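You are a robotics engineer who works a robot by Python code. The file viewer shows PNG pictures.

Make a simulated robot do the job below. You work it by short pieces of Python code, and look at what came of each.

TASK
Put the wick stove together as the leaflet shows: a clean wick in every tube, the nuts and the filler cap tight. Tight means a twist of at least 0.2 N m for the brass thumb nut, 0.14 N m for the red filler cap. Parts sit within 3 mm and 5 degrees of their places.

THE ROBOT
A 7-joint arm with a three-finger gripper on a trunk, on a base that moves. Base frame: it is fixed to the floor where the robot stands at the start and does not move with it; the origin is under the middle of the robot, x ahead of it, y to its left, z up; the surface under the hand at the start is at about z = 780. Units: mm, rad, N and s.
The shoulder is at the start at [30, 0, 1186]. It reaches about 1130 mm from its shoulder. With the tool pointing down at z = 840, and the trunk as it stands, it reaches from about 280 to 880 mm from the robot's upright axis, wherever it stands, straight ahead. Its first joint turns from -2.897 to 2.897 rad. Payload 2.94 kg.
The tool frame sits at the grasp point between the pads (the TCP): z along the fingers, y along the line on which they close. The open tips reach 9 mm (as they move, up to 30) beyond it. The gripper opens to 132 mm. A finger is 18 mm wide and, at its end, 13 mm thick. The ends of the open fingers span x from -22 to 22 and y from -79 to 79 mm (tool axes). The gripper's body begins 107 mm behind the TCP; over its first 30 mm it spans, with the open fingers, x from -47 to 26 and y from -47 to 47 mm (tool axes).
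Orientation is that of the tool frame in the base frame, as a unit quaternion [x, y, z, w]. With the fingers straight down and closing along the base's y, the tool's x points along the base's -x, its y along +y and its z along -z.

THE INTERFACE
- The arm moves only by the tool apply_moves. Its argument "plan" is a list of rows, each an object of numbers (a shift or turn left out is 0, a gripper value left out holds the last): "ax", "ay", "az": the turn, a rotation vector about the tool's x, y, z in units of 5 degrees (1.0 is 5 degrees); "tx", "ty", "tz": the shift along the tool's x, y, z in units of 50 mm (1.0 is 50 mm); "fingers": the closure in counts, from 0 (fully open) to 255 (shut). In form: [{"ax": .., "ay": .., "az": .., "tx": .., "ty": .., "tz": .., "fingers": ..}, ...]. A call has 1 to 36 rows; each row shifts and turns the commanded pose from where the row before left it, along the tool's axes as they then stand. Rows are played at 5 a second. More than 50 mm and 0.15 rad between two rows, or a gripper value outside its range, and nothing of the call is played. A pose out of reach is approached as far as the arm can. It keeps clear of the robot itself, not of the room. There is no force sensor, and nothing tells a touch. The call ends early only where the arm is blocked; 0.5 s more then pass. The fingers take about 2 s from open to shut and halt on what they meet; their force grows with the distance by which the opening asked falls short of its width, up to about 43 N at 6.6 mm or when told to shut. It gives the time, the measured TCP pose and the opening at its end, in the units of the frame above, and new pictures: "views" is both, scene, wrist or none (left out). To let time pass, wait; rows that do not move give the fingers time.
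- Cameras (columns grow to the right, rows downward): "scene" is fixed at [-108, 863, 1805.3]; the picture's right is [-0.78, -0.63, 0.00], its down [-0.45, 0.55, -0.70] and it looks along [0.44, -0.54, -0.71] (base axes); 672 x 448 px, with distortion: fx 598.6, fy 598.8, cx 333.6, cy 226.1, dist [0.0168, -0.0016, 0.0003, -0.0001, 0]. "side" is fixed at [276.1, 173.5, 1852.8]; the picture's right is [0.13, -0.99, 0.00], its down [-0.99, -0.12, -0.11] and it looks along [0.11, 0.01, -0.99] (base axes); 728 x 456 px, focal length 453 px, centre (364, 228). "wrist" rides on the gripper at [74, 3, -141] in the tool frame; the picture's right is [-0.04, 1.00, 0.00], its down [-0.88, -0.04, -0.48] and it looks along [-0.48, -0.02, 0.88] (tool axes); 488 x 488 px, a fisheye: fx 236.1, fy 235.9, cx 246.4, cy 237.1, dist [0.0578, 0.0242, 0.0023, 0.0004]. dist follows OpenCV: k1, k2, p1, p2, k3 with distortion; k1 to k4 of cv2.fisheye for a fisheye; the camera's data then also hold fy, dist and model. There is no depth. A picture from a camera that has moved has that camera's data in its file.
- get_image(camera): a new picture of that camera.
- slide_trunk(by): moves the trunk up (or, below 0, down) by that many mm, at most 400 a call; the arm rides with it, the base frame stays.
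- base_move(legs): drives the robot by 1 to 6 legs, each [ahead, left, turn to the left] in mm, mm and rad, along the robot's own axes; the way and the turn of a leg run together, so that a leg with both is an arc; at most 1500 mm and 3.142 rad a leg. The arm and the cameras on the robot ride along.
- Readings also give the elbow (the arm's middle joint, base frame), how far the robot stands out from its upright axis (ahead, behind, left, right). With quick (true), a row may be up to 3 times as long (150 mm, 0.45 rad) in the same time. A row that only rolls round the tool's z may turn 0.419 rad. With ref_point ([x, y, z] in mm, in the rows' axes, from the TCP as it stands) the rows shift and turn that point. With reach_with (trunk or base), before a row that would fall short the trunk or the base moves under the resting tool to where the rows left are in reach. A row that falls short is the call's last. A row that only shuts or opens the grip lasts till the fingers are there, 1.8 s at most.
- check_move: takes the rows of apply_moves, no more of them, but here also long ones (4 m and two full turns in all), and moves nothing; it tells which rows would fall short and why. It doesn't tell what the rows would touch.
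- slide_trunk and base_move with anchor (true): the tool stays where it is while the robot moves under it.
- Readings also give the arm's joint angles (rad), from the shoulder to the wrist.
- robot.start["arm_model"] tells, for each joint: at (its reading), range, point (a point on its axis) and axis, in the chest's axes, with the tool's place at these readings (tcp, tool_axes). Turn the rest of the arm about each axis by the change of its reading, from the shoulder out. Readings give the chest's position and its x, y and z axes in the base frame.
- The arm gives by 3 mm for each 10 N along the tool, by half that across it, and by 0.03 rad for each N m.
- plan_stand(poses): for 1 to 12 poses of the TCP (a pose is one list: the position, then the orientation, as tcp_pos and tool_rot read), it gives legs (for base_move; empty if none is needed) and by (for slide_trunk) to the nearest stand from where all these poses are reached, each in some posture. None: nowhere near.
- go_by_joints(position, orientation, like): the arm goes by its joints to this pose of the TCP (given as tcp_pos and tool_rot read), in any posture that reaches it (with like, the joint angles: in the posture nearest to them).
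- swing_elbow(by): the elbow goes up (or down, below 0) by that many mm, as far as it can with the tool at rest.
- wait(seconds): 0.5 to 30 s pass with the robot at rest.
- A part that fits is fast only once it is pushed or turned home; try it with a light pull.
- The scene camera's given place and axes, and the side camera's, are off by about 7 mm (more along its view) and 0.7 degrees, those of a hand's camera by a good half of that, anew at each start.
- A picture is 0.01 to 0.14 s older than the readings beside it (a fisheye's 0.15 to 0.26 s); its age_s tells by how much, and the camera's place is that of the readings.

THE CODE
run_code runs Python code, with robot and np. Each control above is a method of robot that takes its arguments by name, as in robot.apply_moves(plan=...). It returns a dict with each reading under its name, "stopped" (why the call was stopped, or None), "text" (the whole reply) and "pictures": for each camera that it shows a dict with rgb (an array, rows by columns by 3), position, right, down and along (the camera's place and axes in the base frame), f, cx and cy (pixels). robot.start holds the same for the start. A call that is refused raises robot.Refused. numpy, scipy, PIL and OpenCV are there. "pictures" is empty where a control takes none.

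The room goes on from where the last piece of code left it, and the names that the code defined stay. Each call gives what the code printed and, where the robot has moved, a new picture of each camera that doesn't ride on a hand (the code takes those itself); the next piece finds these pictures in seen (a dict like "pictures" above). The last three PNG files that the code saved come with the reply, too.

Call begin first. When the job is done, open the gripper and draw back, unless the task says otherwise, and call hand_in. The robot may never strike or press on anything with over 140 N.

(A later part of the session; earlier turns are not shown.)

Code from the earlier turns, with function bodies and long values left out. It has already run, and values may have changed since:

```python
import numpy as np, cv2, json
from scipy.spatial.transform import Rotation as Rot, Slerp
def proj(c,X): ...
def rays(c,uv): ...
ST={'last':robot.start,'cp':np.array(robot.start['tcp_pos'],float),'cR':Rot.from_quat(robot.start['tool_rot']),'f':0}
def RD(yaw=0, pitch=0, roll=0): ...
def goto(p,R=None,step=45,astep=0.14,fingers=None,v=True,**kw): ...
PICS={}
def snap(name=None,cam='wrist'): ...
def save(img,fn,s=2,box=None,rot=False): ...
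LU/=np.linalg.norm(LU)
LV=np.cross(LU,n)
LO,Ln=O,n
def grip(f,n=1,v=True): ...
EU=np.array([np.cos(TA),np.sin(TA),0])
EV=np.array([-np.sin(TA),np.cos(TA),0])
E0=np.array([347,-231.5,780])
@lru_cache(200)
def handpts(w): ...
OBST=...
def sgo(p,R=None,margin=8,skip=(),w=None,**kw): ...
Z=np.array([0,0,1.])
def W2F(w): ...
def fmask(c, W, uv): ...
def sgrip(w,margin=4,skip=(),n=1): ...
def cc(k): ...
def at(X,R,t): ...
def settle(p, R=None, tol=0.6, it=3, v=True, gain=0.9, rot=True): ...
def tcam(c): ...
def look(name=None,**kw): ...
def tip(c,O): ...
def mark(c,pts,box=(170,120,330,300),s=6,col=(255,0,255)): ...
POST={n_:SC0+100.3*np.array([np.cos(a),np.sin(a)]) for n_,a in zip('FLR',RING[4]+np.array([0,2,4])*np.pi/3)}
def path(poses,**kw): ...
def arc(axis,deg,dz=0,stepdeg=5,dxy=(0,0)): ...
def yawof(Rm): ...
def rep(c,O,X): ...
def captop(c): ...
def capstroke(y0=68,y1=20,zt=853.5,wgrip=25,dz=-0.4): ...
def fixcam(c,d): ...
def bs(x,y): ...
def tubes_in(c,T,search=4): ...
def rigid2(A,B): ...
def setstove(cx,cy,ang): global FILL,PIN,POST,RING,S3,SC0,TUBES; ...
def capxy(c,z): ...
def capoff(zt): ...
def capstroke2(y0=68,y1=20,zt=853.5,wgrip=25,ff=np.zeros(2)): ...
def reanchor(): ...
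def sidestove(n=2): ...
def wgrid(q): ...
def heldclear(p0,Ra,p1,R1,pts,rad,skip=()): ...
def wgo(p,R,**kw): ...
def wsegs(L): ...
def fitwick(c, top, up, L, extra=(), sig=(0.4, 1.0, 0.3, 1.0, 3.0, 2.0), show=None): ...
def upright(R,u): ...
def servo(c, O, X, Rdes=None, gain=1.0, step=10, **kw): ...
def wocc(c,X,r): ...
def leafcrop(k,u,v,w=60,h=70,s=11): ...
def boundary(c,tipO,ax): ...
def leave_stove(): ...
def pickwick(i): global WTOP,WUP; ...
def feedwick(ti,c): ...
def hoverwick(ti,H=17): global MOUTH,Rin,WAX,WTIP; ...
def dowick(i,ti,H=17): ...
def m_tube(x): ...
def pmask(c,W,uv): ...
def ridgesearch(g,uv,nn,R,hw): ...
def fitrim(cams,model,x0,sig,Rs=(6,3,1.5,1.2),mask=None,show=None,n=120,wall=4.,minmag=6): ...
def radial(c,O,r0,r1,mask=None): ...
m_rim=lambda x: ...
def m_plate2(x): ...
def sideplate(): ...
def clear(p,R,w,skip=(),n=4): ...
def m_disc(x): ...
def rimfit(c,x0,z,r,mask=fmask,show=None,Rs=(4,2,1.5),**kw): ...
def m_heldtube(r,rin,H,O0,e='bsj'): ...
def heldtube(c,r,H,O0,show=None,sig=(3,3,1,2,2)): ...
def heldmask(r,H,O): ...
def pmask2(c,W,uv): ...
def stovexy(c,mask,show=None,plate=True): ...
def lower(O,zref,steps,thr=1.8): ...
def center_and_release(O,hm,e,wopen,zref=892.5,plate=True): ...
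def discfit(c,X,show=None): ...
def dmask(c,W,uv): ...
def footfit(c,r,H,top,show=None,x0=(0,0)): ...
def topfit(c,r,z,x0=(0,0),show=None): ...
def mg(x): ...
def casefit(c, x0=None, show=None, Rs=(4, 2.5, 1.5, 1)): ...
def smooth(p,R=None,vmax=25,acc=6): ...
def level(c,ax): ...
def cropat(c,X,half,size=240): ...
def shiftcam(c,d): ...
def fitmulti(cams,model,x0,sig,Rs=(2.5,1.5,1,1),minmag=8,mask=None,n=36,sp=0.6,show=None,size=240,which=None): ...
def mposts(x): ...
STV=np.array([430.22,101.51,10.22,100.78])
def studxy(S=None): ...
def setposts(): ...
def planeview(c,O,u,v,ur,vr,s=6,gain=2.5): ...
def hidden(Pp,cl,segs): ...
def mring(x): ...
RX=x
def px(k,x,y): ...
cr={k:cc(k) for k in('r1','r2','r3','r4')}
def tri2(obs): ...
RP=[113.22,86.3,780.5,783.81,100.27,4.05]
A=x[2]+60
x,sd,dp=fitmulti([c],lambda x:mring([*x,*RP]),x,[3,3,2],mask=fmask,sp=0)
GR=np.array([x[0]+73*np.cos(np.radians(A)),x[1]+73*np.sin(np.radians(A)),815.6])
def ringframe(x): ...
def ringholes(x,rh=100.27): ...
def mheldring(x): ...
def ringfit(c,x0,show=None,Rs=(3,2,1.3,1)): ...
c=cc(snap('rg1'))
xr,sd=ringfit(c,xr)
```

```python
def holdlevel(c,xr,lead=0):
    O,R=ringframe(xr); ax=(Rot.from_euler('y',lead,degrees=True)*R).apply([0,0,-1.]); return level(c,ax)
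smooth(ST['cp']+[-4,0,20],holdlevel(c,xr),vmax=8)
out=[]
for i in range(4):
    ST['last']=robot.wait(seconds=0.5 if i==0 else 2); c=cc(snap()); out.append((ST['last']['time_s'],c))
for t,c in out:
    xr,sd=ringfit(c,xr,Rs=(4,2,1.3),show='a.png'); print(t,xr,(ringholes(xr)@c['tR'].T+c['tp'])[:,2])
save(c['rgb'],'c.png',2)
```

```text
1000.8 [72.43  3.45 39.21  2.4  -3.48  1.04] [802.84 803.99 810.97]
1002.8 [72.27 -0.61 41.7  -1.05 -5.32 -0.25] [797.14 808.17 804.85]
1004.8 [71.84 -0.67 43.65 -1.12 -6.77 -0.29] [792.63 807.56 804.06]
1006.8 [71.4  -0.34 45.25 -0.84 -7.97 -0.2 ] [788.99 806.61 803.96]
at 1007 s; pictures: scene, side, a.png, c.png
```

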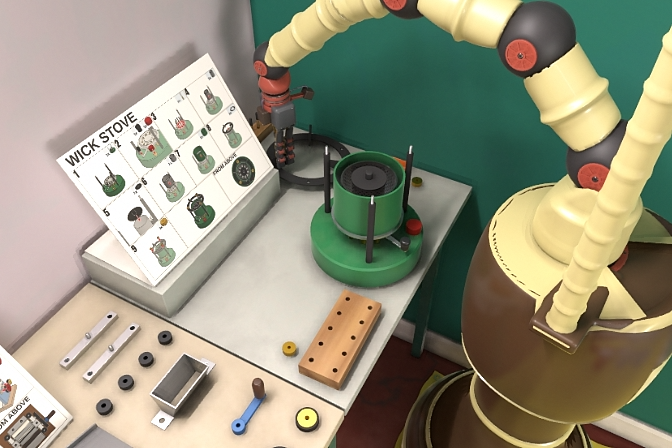

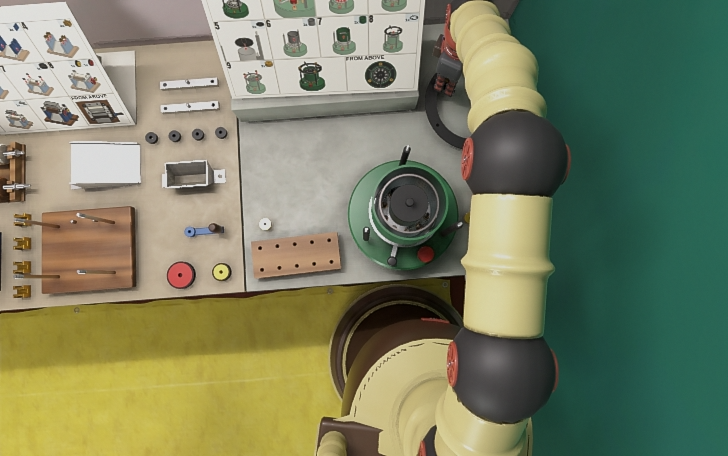

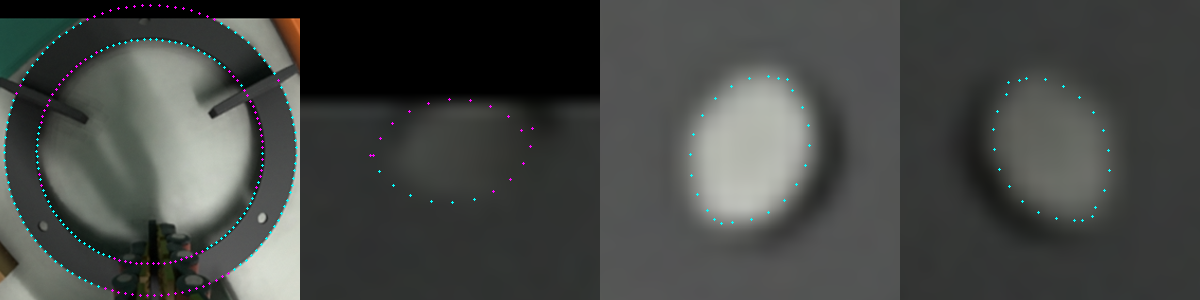

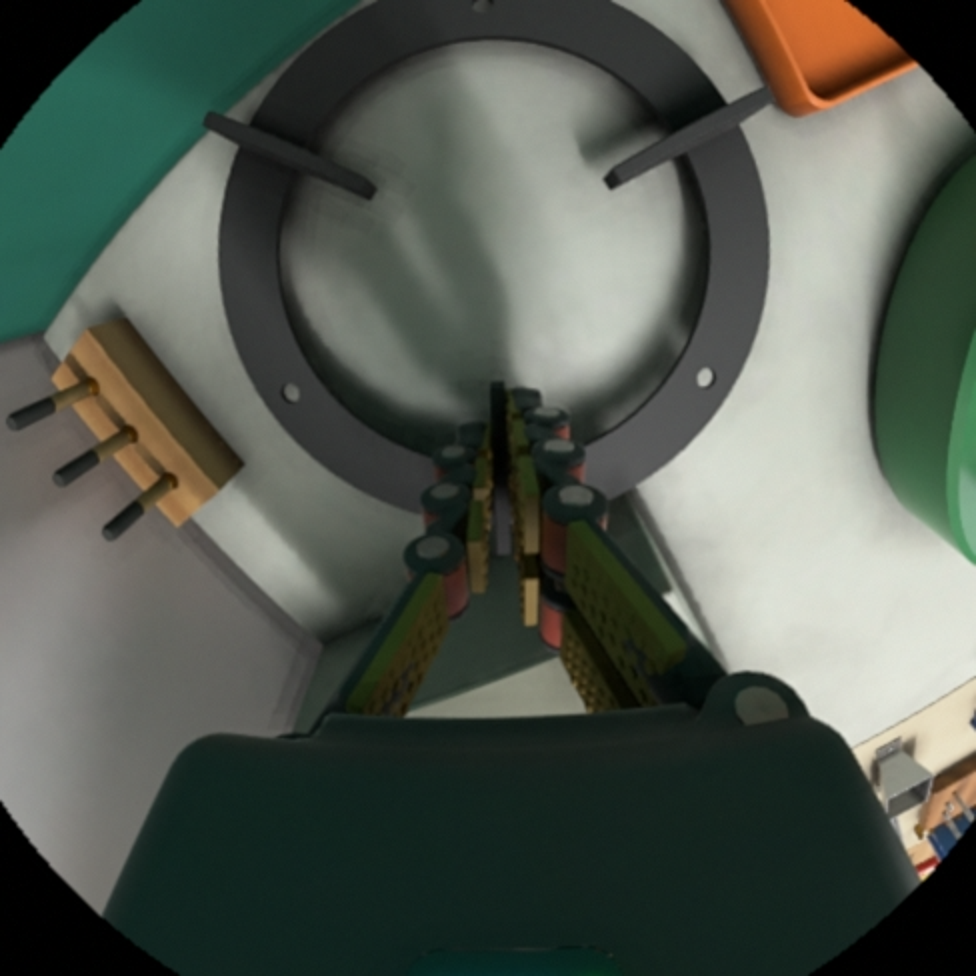

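```python
smooth(GR+[-1,0,3],RD(A),vmax=8); ST['last']=robot.wait(seconds=0.5); c=cc(snap()); xr,sd=ringfit(c,[73,0,37,0,-1,0],Rs=(5,3,1.5)); print(xr,c['tp'],(ringholes(xr)@c['tR'].T+c['tp'])[:,2])
h=(ringholes(xr)@c['tR'].T+c['tp'])[1:,2].mean()-780.5
goto(ST['cp']+[0,0,-max(0,min(4,h))],v=False); grip(W2F(24),2)
smooth(ST['cp']+[0,0,55],vmax=15); ST['last']=robot.wait(seconds=0.5); c=cc(snap('r5'))
x,sd,dp=fitmulti([c],lambda x:mring([*x,*RP]),x,[3,3,2],mask=fmask,sp=0,Rs=(6,4,2,1.3,1),show='a.png',size=300); print(x); RN=x
for nm,o in{'tray corner':[('r1',366,66),('r2',1071,78),('r4',1278,893)]}.items():
    X,res=tri2([(cr[k],px(k,a,b)) for k,a,b in o]); print(nm,X,res,np.linalg.norm(X[:2]-x[:2]))
save(c['rgb'],'c.png',2)
```

```text
[72.51  1.02 39.58  0.09 -3.01  0.09] [751.31  34.98 821.68] [781.66 784.93 785.8 ]
grip 209 w 24.1 t 1010.6
[727.04 -33.39  10.52]
tray corner [577.69 -49.24 803.49] [array([ 0.8, -2.3]), array([-1.1,  0.9]), array([-1.7,  0.9])] 150.18529762295233
at 1013 s; pictures: scene, side, a.png, c.png
```

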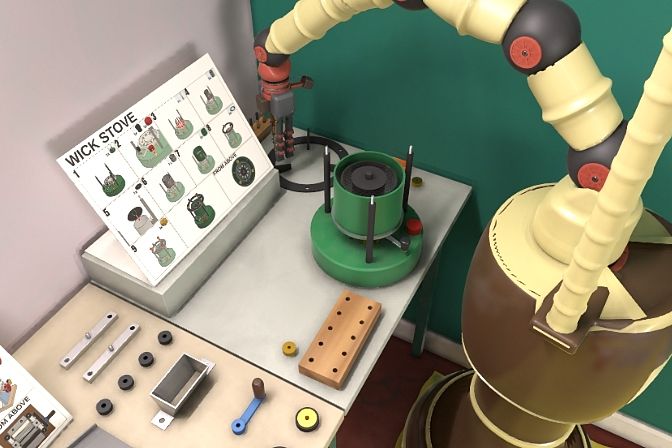

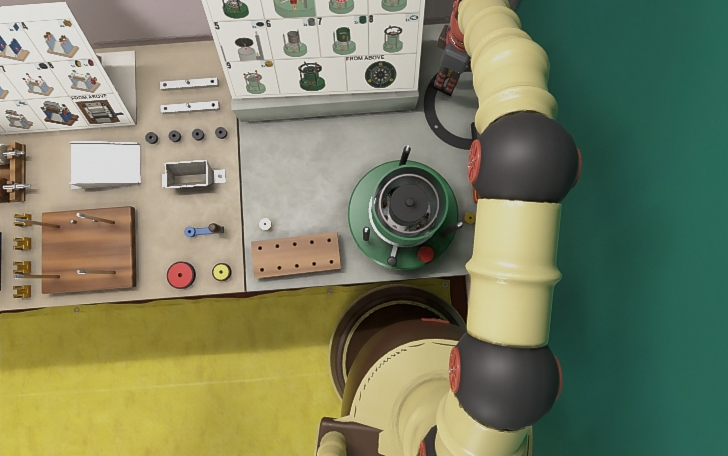

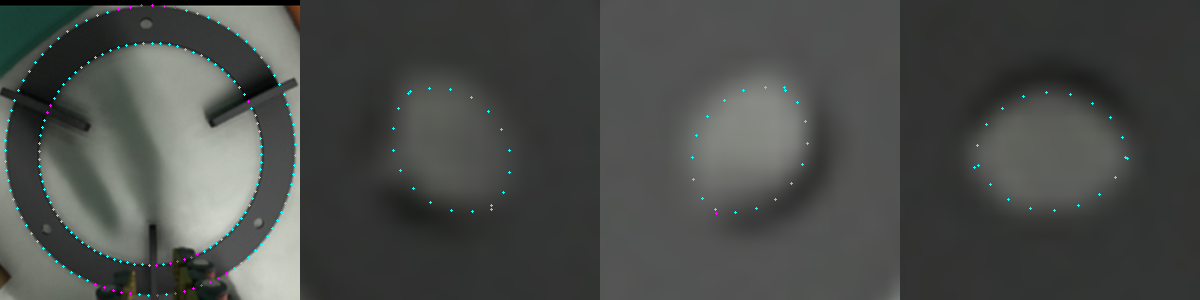

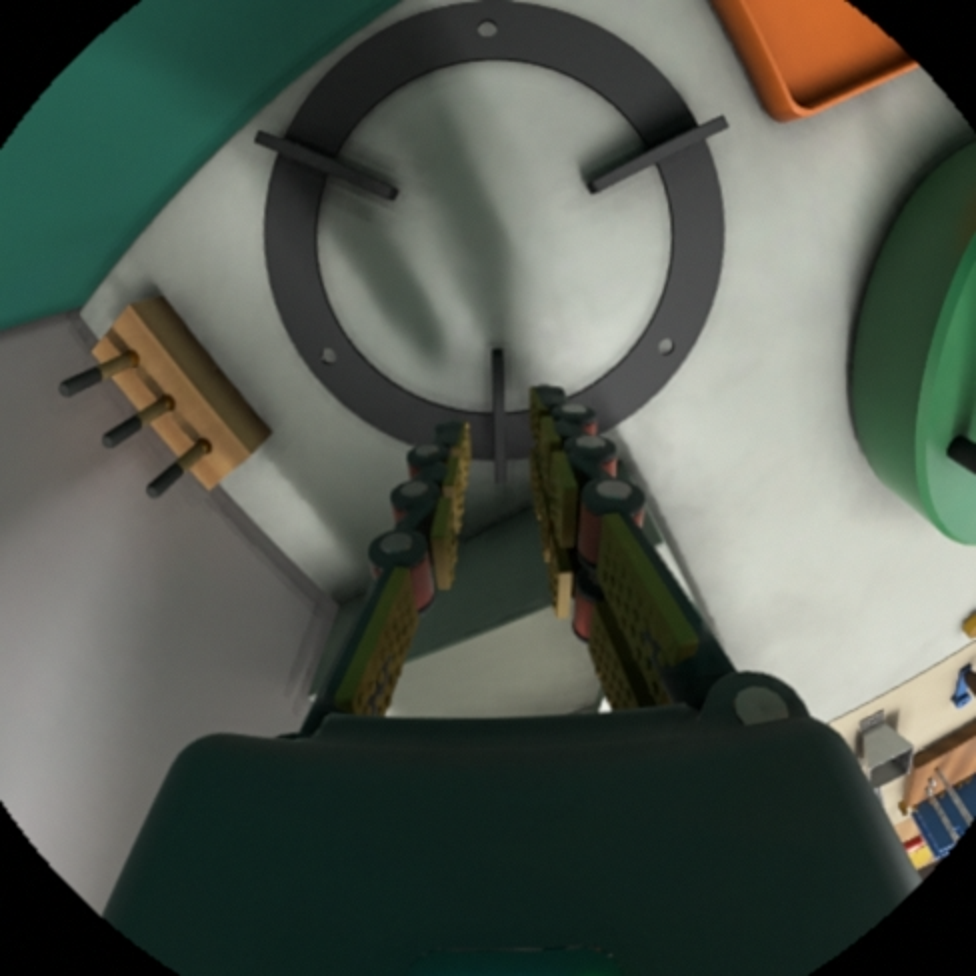

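```python
OBST['tray']=(535,-120,75,780,805); OBST['trayc']=(563,-64,20,780,805)
def finpose(x,z):
    a=np.radians(x[2]+180); yaw=x[2]-90; R=RD(yaw)
    return at([x[0]+80.5*np.cos(a),x[1]+80.5*np.sin(a),z],R,[6.5,0,0]),R
sgo([700,-10,900],RD(60)); sgo([670,-30,900],RD(-10)); p,R=finpose(RN,865); sgo([*p[:2],900],R); sgrip(78); reanchor(); sgo(p,R)
ST['last']=robot.wait(seconds=0.5); c=cc(snap('r6'))
x,sd,dp=fitmulti([c],lambda x:mring([*x,*RP]),RN,[3,3,2],mask=fmask,sp=0,show='a.png',size=300); print(x); RN=x
p,R=finpose(RN,814.5); print(clear(p,R,78,skip=('ringt','table')))
save(c['rgb'],'c.png',2); print(ST['last']['text'])
```

```text
clear (20.1, 'tips', 'ringt', np.float64(0.0))
t 1013.7 tcp [701.4, -9.8, 900.2] err [1.4 0.2 0.2] [ 0.02 -0.26 -0.1 ] w 24.1
clear (50.5, 'tips', 'ringt', np.float64(0.0))
t 1015.9 tcp [670.1, -29.4, 901.8] err [0.1 0.6 1.8] [-0.12 -0.1   0.02] w 24.1
clear (50.5, 'tips', 'ringt', np.float64(0.0))
t 1018.2 tcp [650.4, -54.9, 899.2] err [ 1.32 -0.42 -0.8 ] [-0.23 -0.1  -0.22] w 24.1
grip 104 w 78.5 t 1019.5
clear (19.2, 'tips', 'ringt', np.float64(1.0))
t 1020.7 tcp [649.5, -54.2, 865.0] err [0.42 0.28 0.  ] [-0.26  0.22  0.35] w 78.5
[727.93 -35.41  10.59]
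[(4.5, 'tips', 'tray'), (5.7, 'fing', 'tray'), (9.0, 'fing', 'trayc'), (14.9, 'tips', 'trayc')]
time_s: 1021.2
tcp_pos: [649.5, -54.2, 865.4]
tool_rot: [0.637, 0.771, -0.003, 0.001]
gripper_width: 78.5
joint angles: [0.086, 0.536, 0.579, 1.368, -0.007, 0.658, 1.3]
elbow: [363.4, -27.9, 1434.6]
trunk travel left (down, up): [-248.0, 292.0]
robot x, y, heading: [-1.6, 3.8, 0.003]
stands out: [712.0, 270.0, 271.0, 270.0]
chest position: [2.3, -0.5, 1182.7]
chest axes: [[1.0, 0.0, -0.0027], [0.0, 1.0, -0.0002], [0.0027, 0.0002, 1.0]]
at 1021 s; pictures: scene, side, a.png, c.png
```

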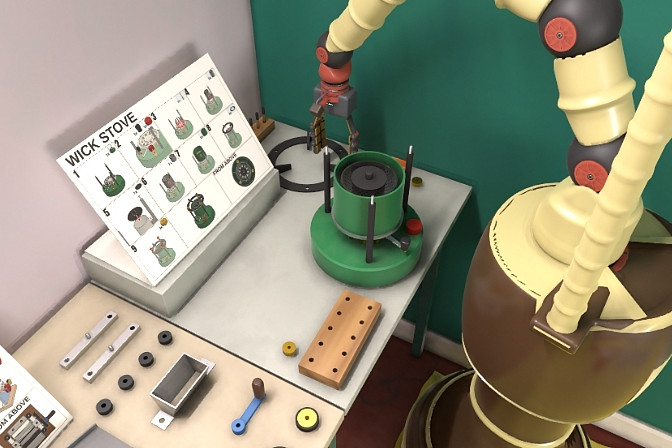

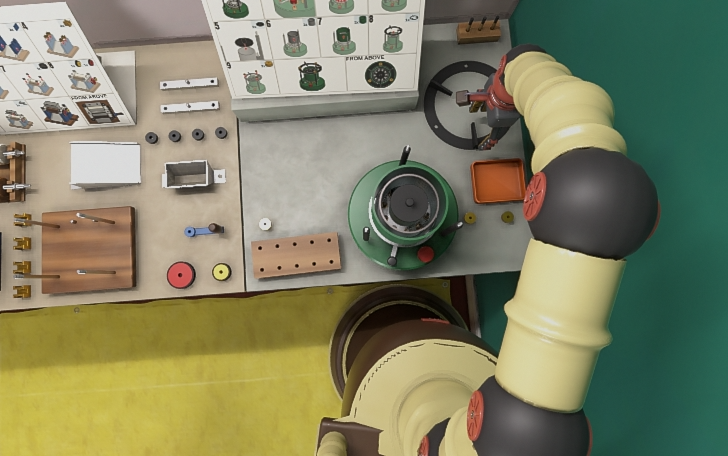

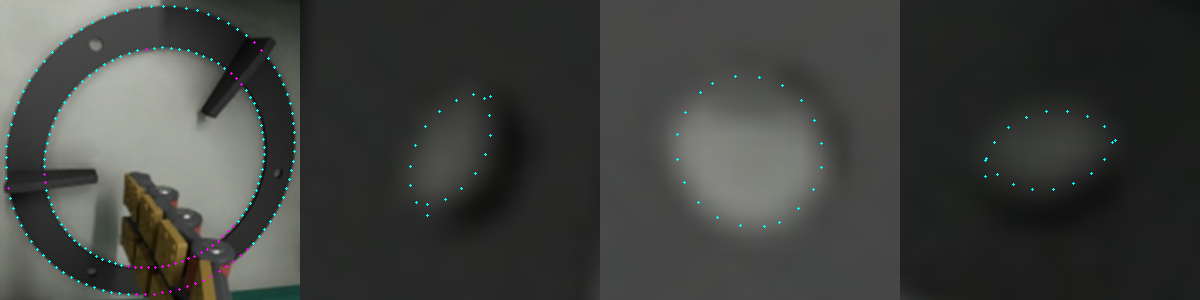

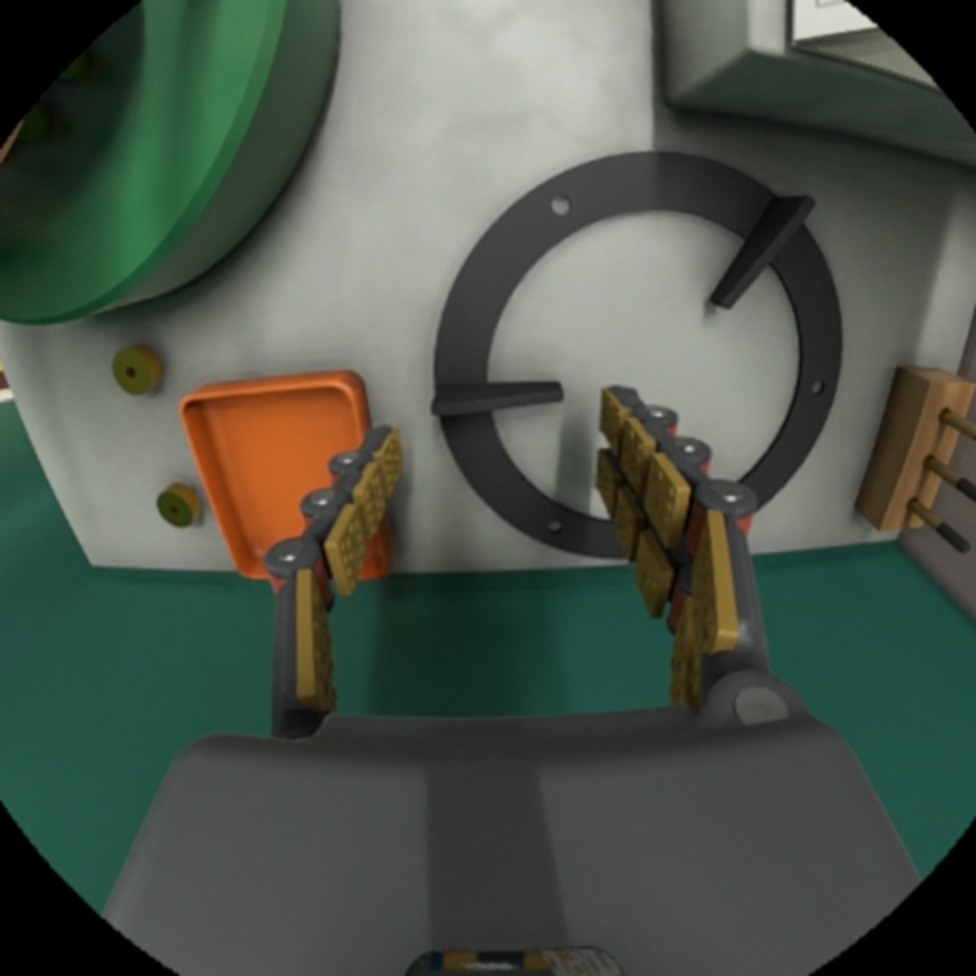

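```python
grip(W2F(72),1)
p,R=finpose(RN,821); servo(c,[0,0,0],p,R,step=12); ST['last']=robot.wait(seconds=0.5); c=cc(snap('r7'))
x,sd,dp=fitmulti([c],lambda x:mring([*x[:3],*RP[:2],x[3],x[3]+3.3,*RP[4:]]),[*RN,780.5],[3,3,2,2],mask=fmask,sp=0); print(x,c['tp']); RN=x[:3]
p,R=finpose(RN,814.6+(x[3]-780.5)*.5); servo(c,[0,0,0],p,R,step=5); ST['last']=robot.wait(seconds=0.5); c=cc(snap('r8')); print(c['tp']-p)
grip(W2F(63),1); grip(255,3)
ST['last']=robot.wait(seconds=0.5); c=cc(snap('rg0')); xr,sd=ringfit(c,[6.5,80.5,34,0,0,-30],show='a.png'); print(xr,sd,c['tp'],c['w'])
save(np.hstack([PICS['r8']['rgb'],c['rgb']]),'c.png',1.6)
```

```text
grip 116 w 71.6 t 1022.5
[727.64 -34.03  10.57 780.86] [650.46 -55.79 820.64]
[-0.62 -0.72 -0.07]
grip 133 w 63.6 t 1026.5
grip 255 w 60.7 t 1028.1
[  5.42  81.12  34.32  -0.39   0.12 -29.71] [0.04 0.04 0.07 0.05 0.07 0.04] [650.25 -55.02 815.71] 60.7
at 1029 s; pictures: scene, side, a.png, c.png
```

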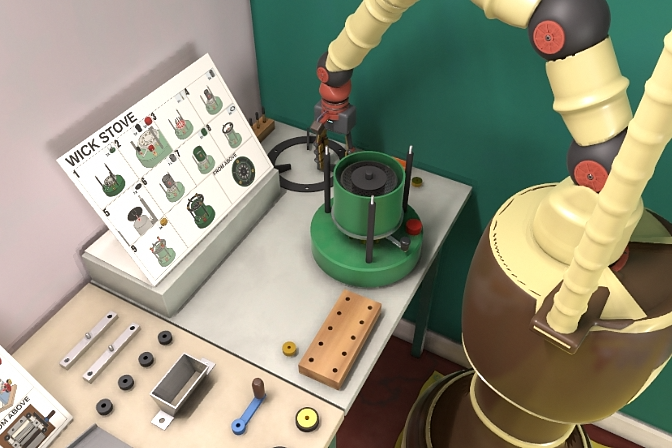

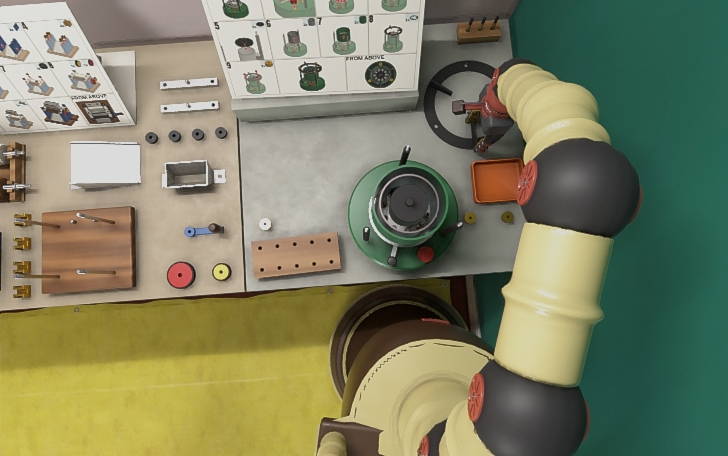

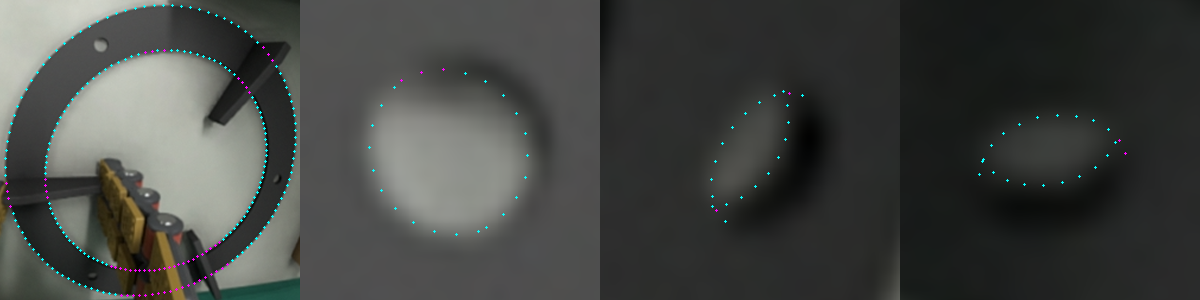

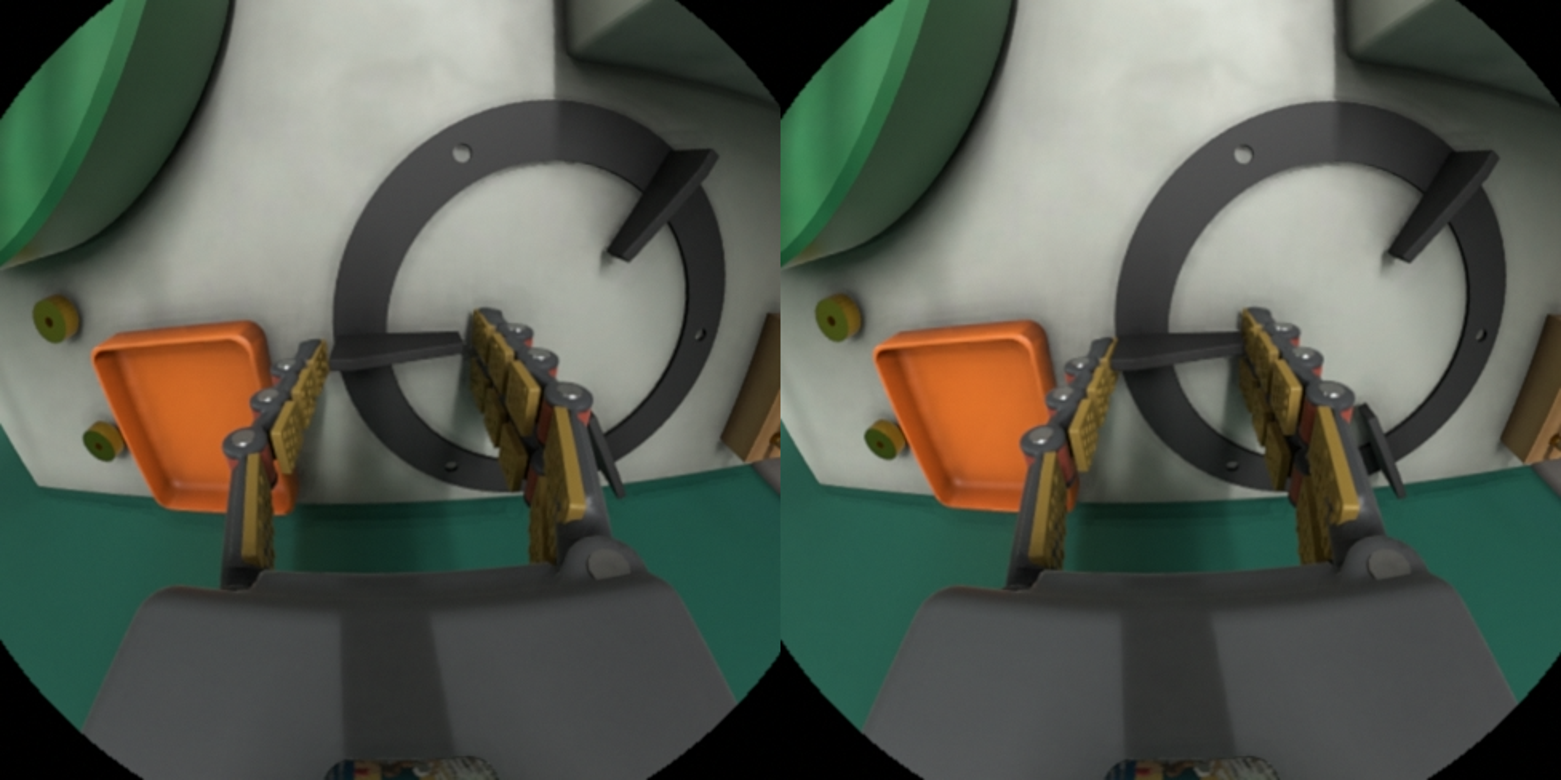

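```python
smooth(ST['cp']+[0,0,15],vmax=6)
out=[]
for i in range(4):
    ST['last']=robot.wait(seconds=0.5 if i==0 else 2.5); c=cc(snap()); out.append((ST['last']['time_s'],c))
for t,c in out:
    xr,sd=ringfit(c,xr,Rs=(3,2,1.3),show='a.png'); print(t,xr,(ringholes(xr)@c['tR'].T+c['tp'])[:,2],c['w'])
save(c['rgb'],'c.png',2)
```

```text
1031.1 [  5.54  81.26  34.2   -0.22   0.06 -29.55] [795.04 794.81 795.27] 60.7
1033.6 [  5.55  81.28  34.18  -0.18   0.07 -29.59] [795.06 794.73 795.26] 60.7
1036.1 [  5.55  81.25  34.18  -0.19   0.07 -29.58] [795.06 794.74 795.24] 60.7
1038.6 [  5.55  81.27  34.18  -0.19   0.07 -29.61] [795.11 794.79 795.29] 60.7
at 1039 s; pictures: scene, side, a.png, c.png
```

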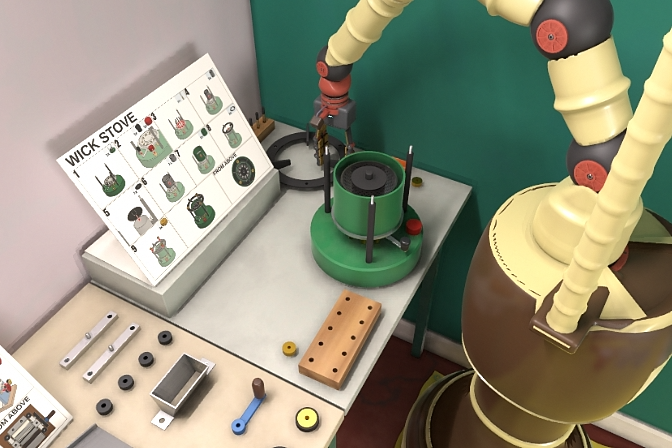

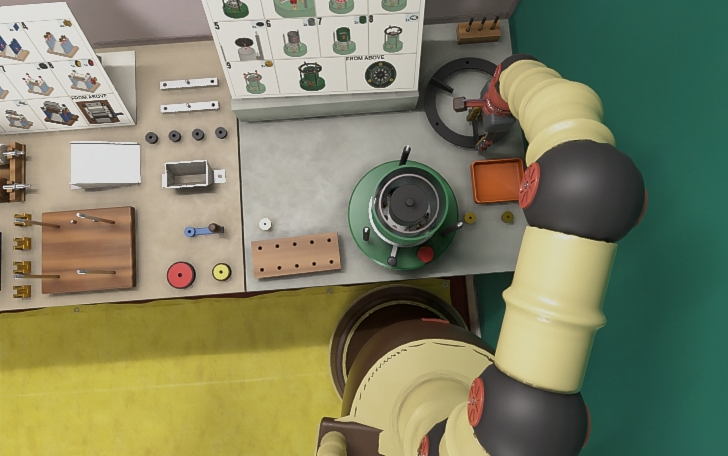

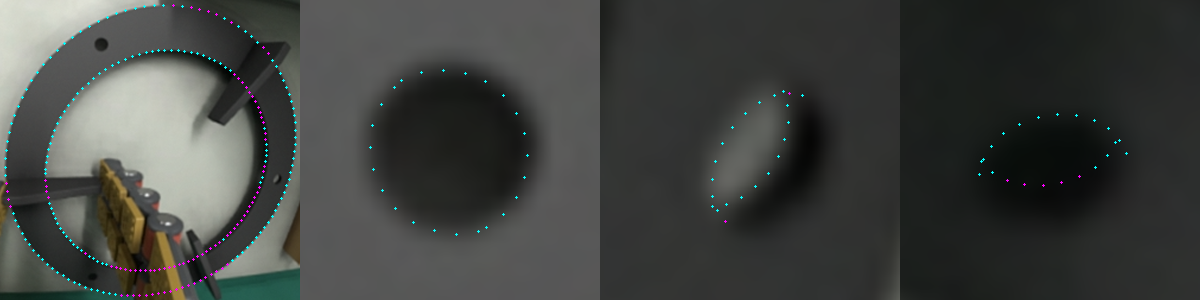

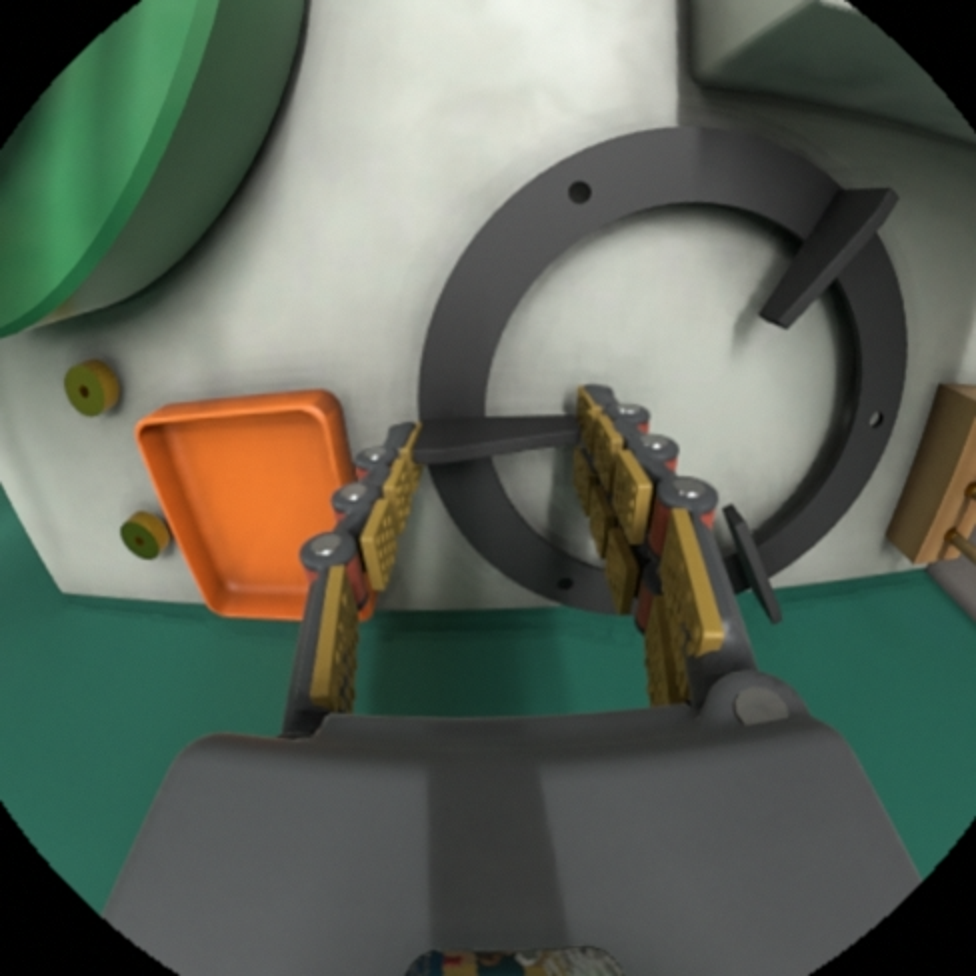

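```python
del OBST['ringt']
def ringtarget(xr,S,z):
    O,R=ringframe(xr)
    # ring frame in the world: z down, hole 0 on stud L
    a=np.radians(S[2]+120); Rw=Rot.from_matrix(np.c_[[np.cos(a),np.sin(a),0],[np.sin(a),-np.cos(a),0],[0,0,-1]])
    return O,np.array([S[0],S[1],z]),Rw*R.inv()
O,X,Rt=ringtarget(xr,STV,1065); print(yawof(Rt) if 1 else 0, at(X,Rt,O))
smooth(ST['cp']+[-12,2,35],vmax=12); smooth([ST['cp'][0]-20,ST['cp'][1]+12,1100],vmax=30)
smooth(at(X,Rt,O),Rt,vmax=30)
ST['last']=robot.wait(seconds=0.5); c=cc(snap('rh0')); xr,sd=ringfit(c,xr,Rs=(2,1.3,1)); print(xr)
O,X,Rt=ringtarget(xr,STV,1047); servo(c,O,X,Rt,step=8)
ST['last']=robot.wait(seconds=0.5); c=cc(snap('rh1')); xr,sd=ringfit(c,xr,Rs=(2,1.3,1),show='a.png'); print(xr); print(ringholes(xr)@c['tR'].T+c['tp'],POST)
save(c['rgb'],'c.png',2)
```

```text
-79.39396492952635 [ 351.47   81.16 1099.46]
[  5.53  81.22  34.35  -0.23   0.08 -29.6 ]
[  5.53  81.18  34.36  -0.24   0.06 -29.59]
[[ 364.99  177.1  1045.99]
 [ 528.18  117.7  1046.54]
 [ 395.13    6.07 1046.46]] {'F': array([529.4 , 119.39]), 'L': array([365.14, 178.46]), 'R': array([396.12,   6.68])}
at 1049 s; pictures: scene, side, a.png, c.png
```

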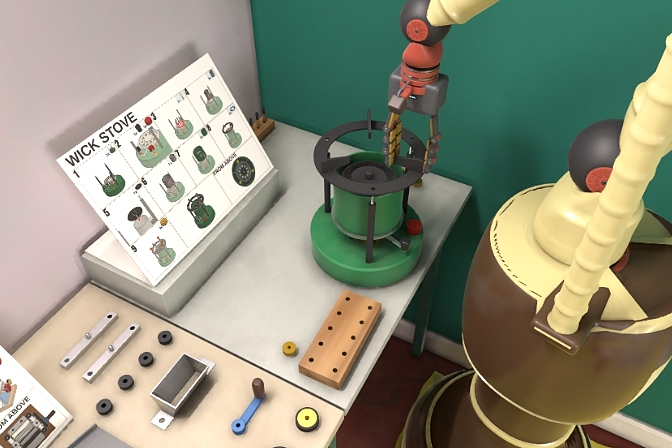

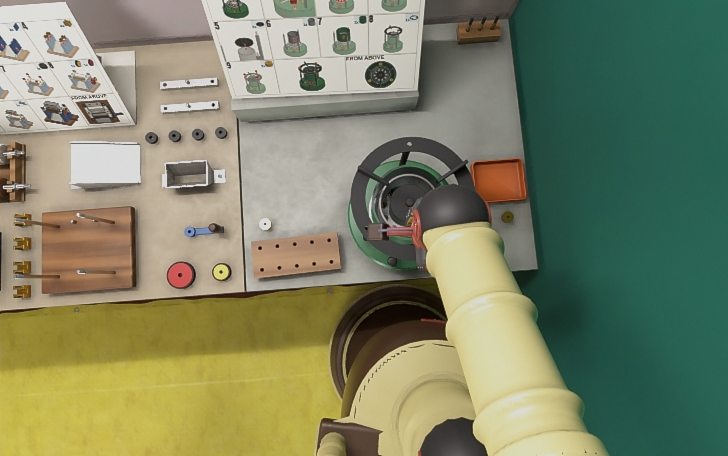

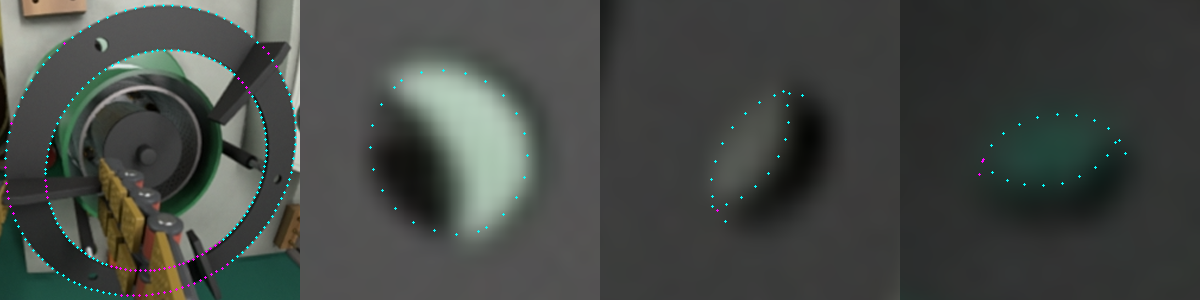

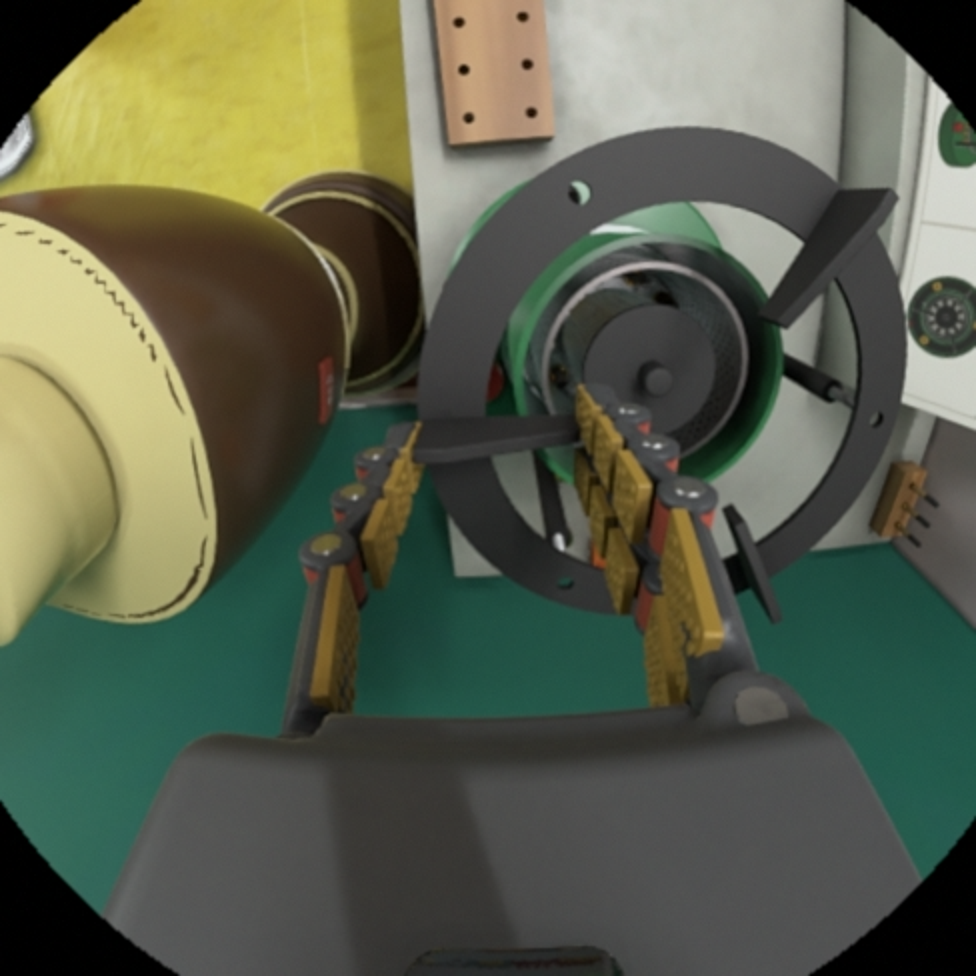

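```python
def ringmask(xr):
    O,R=ringframe(xr)
    def m(c,W,uv):
        ok=fmask(c,W,uv); Q=R.inv().apply((W-c['tp'])@c['tR']-O); cam=R.inv().apply((c['position']-c['tp'])@c['tR']-O)
        for z in(0,-3.3):
            s=(z-Q[:,2])/(cam[2]-Q[:,2]); L=Q+(cam-Q)*s[:,None]; rr=np.hypot(L[:,0],L[:,1]); ok&=~((s>0)&(rr>83.5)&(rr<116))
        for z in np.linspace(-3,-33,16):
            s=(z-Q[:,2])/(cam[2]-Q[:,2]); L=Q+(cam-Q)*s[:,None]
            for a in np.radians([60,180,300]):
                u=L[:,0]*np.cos(a)+L[:,1]*np.sin(a); v=-L[:,0]*np.sin(a)+L[:,1]*np.cos(a); ok&=~((u>47)&(u<113)&(abs(v)<6))
        return ok
    return m
def mstove(x):
    out=[]
    for k in range(3):
        a=np.radians(x[2]+120*k); out.append((np.array([x[0]+100.78*np.cos(a),x[1]+100.78*np.sin(a),x[3]]),Z,[dict(r=6.8,z0=1011.9-45,z1=1011.9,e='ts',n=24,ns=24),dict(r=2.7,z0=1011.9,z1=1031.9,e='s')]))
    out.append((np.array([x[0]+.17,x[1]+.19,x[3]]),Z,[dict(r=73.35,rin=69.16,hollow=True,z0=892.5,z1=999.8,e='ti',n=100)]))
    return out
def ringoff(c,xr,show=None):
    m=ringmask(xr); x,sd,_=fitmulti([c],mstove,[*STV[:3],0],[3,3,1,1],mask=m,sp=0,show=show,size=300,Rs=(2.5,1.5,1))
    S=np.r_[x[:3],100.78]; P=studxy(S); H=ringholes(xr)@c['tR'].T+c['tp']; D=H-np.array([[*P[n],1031.9+x[3]] for n in 'LFR'])
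    return S,x[3],D,sd
S,dz,D,sd=ringoff(c,xr,'a.png'); print(S,dz,sd); print(D)
```

```text
[429.91 100.78  10.19 100.78] -0.5328072148735731 [0.07 0.06 0.05 0.14]
[[ 0.11 -0.67 14.62]
 [-0.92 -0.91 15.17]
 [-0.61  0.1  15.09]]
at 1049 s; pictures: a.png
```

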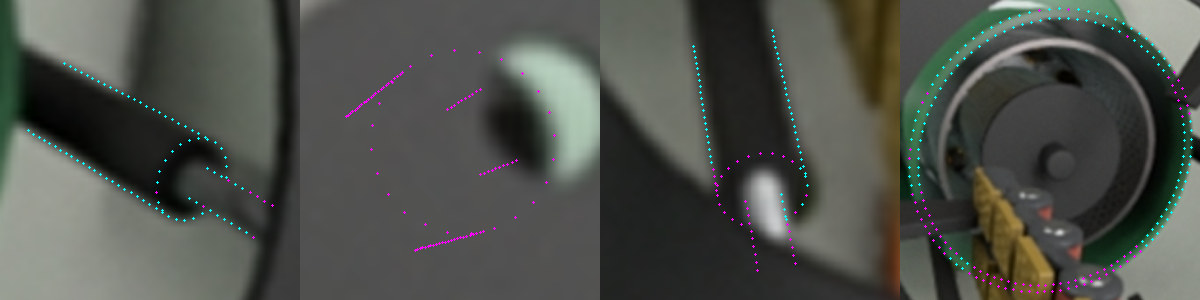

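```python
def ringalign(h,it=4,tol=0.35):
    global xr
    for i in range(it):
        ST['last']=robot.wait(seconds=0.5); c=cc(snap()); xr,sd=ringfit(c,xr,Rs=(1.5,1)); S,dz,D,sd=ringoff(c,xr,'a.png')
        O,X,Rt=ringtarget(xr,S,1031.9+dz+h); dR=np.degrees((Rt*Rot.from_matrix(c['tR']).inv()).as_rotvec()); print(i,'mean',D.mean(0),'dR',dR)
        if np.abs(D.mean(0)[:2]).max()<tol and abs(dR[2])<0.15 and abs(D.mean(0)[2]-h)<1: break
        if i<it-1: servo(c,O,X,Rt,gain=0.9 if i else 1,step=5)
    return c,D
c,D=ringalign(3.0,6); print(D)
H=ringholes(xr)@c['tR'].T+c['tp']
save(np.hstack([cropat(c,h,14,400)[0] for h in H]),'b.png',1)
```

```text
0 mean [-0.47 -0.51 14.99] dR [0.16 0.13 0.16]
1 mean [-0.06 -0.37  3.3 ] dR [0.2 0.2 0.2]
2 mean [0.21 0.9  2.6 ] dR [-0.3  -0.22 -0.18]
3 mean [-0.5   0.33  2.24] dR [-0.25 -0.19 -0.15]
4 mean [-0.43 -0.01  2.93] dR [ 0.37 -0.1  -0.19]
5 mean [ 0.58 -1.11  3.25] dR [-0.34  0.27  0.37]
[[ 1.4  -1.08  3.39]
 [ 0.19 -1.84  3.82]
 [ 0.14 -0.41  2.53]]
at 1055 s; pictures: scene, side, a.png, b.png
```

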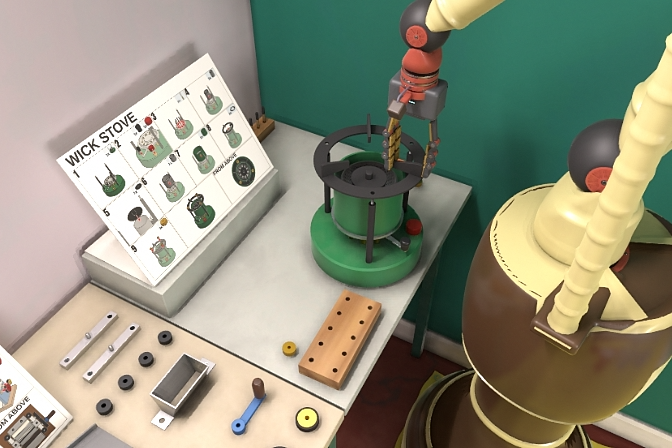

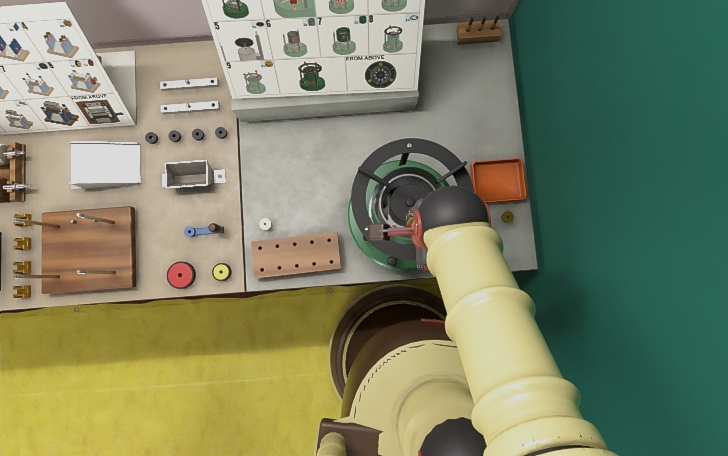

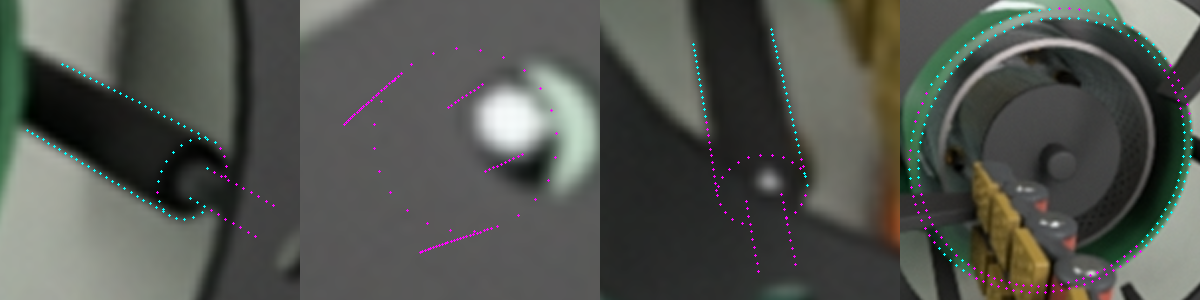

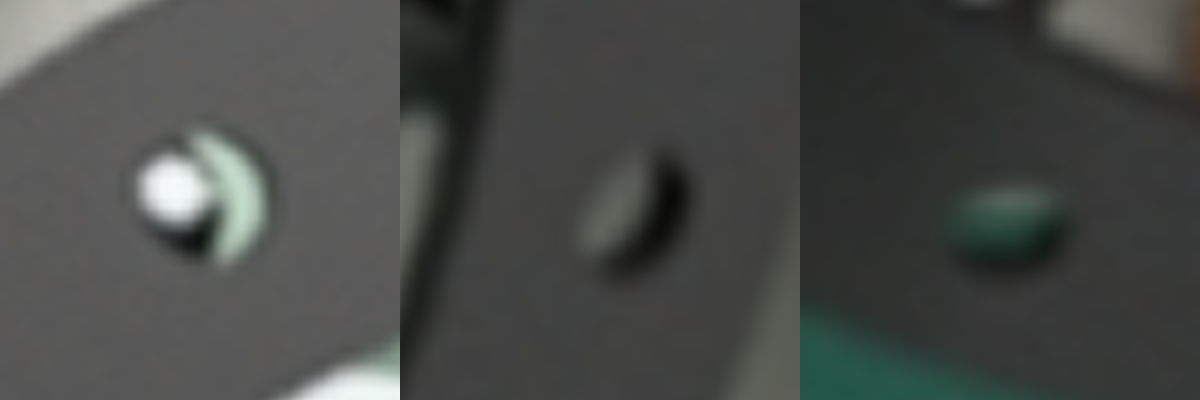

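```python
S,dz,D,sd=ringoff(c,xr); O,X,Rt=ringtarget(xr,S,1031.9+dz+3.0); servo(c,O,X,Rot.from_rotvec((Rt*Rot.from_matrix(c['tR']).inv()).as_rotvec()*.55)*Rot.from_matrix(c['tR']),gain=0.7)
h=3.0; ims=[]
for st in[1.5,2,2,2]:
    goto(ST['cp']+[0,0,-st],v=False); h-=st
    ST['last']=robot.wait(seconds=0.5); c=cc(snap()); xr,sd=ringfit(c,xr,Rs=(1.5,1)); S,dz,D,sd=ringoff(c,xr); print('cmd',h,'D',D.round(1).tolist(),xr)
    H=ringholes(xr)@c['tR'].T+c['tp']; ims.append(np.hstack([cropat(c,h_,14,240)[0] for h_ in H]))
    if D[:,2].max()-h>2.6: print('caught'); break
save(np.vstack(ims),'b.png',1)
```

```text
cmd 1.5 D [[1.0, -0.3, 1.5], [-0.2, -1.1, 1.7], [-0.2, 0.4, 1.8]] [  5.55  81.21  34.4   -0.24   0.05 -29.57]
cmd -0.5 D [[0.9, -0.4, -0.8], [-0.3, -1.1, -0.6], [-0.3, 0.3, -0.6]] [  5.55  81.2   34.41  -0.24   0.05 -29.53]
cmd -2.5 D [[0.8, -0.6, -2.9], [-0.4, -1.3, -2.6], [-0.4, 0.1, -2.7]] [  5.52  81.18  34.38  -0.27   0.08 -29.54]
cmd -4.5 D [[0.7, -0.7, -4.8], [-0.5, -1.2, -4.5], [-0.4, 0.0, -4.6]] [  5.54  81.22  34.45  -0.25   0.09 -29.61]
at 1060 s; pictures: scene, side, b.png
```

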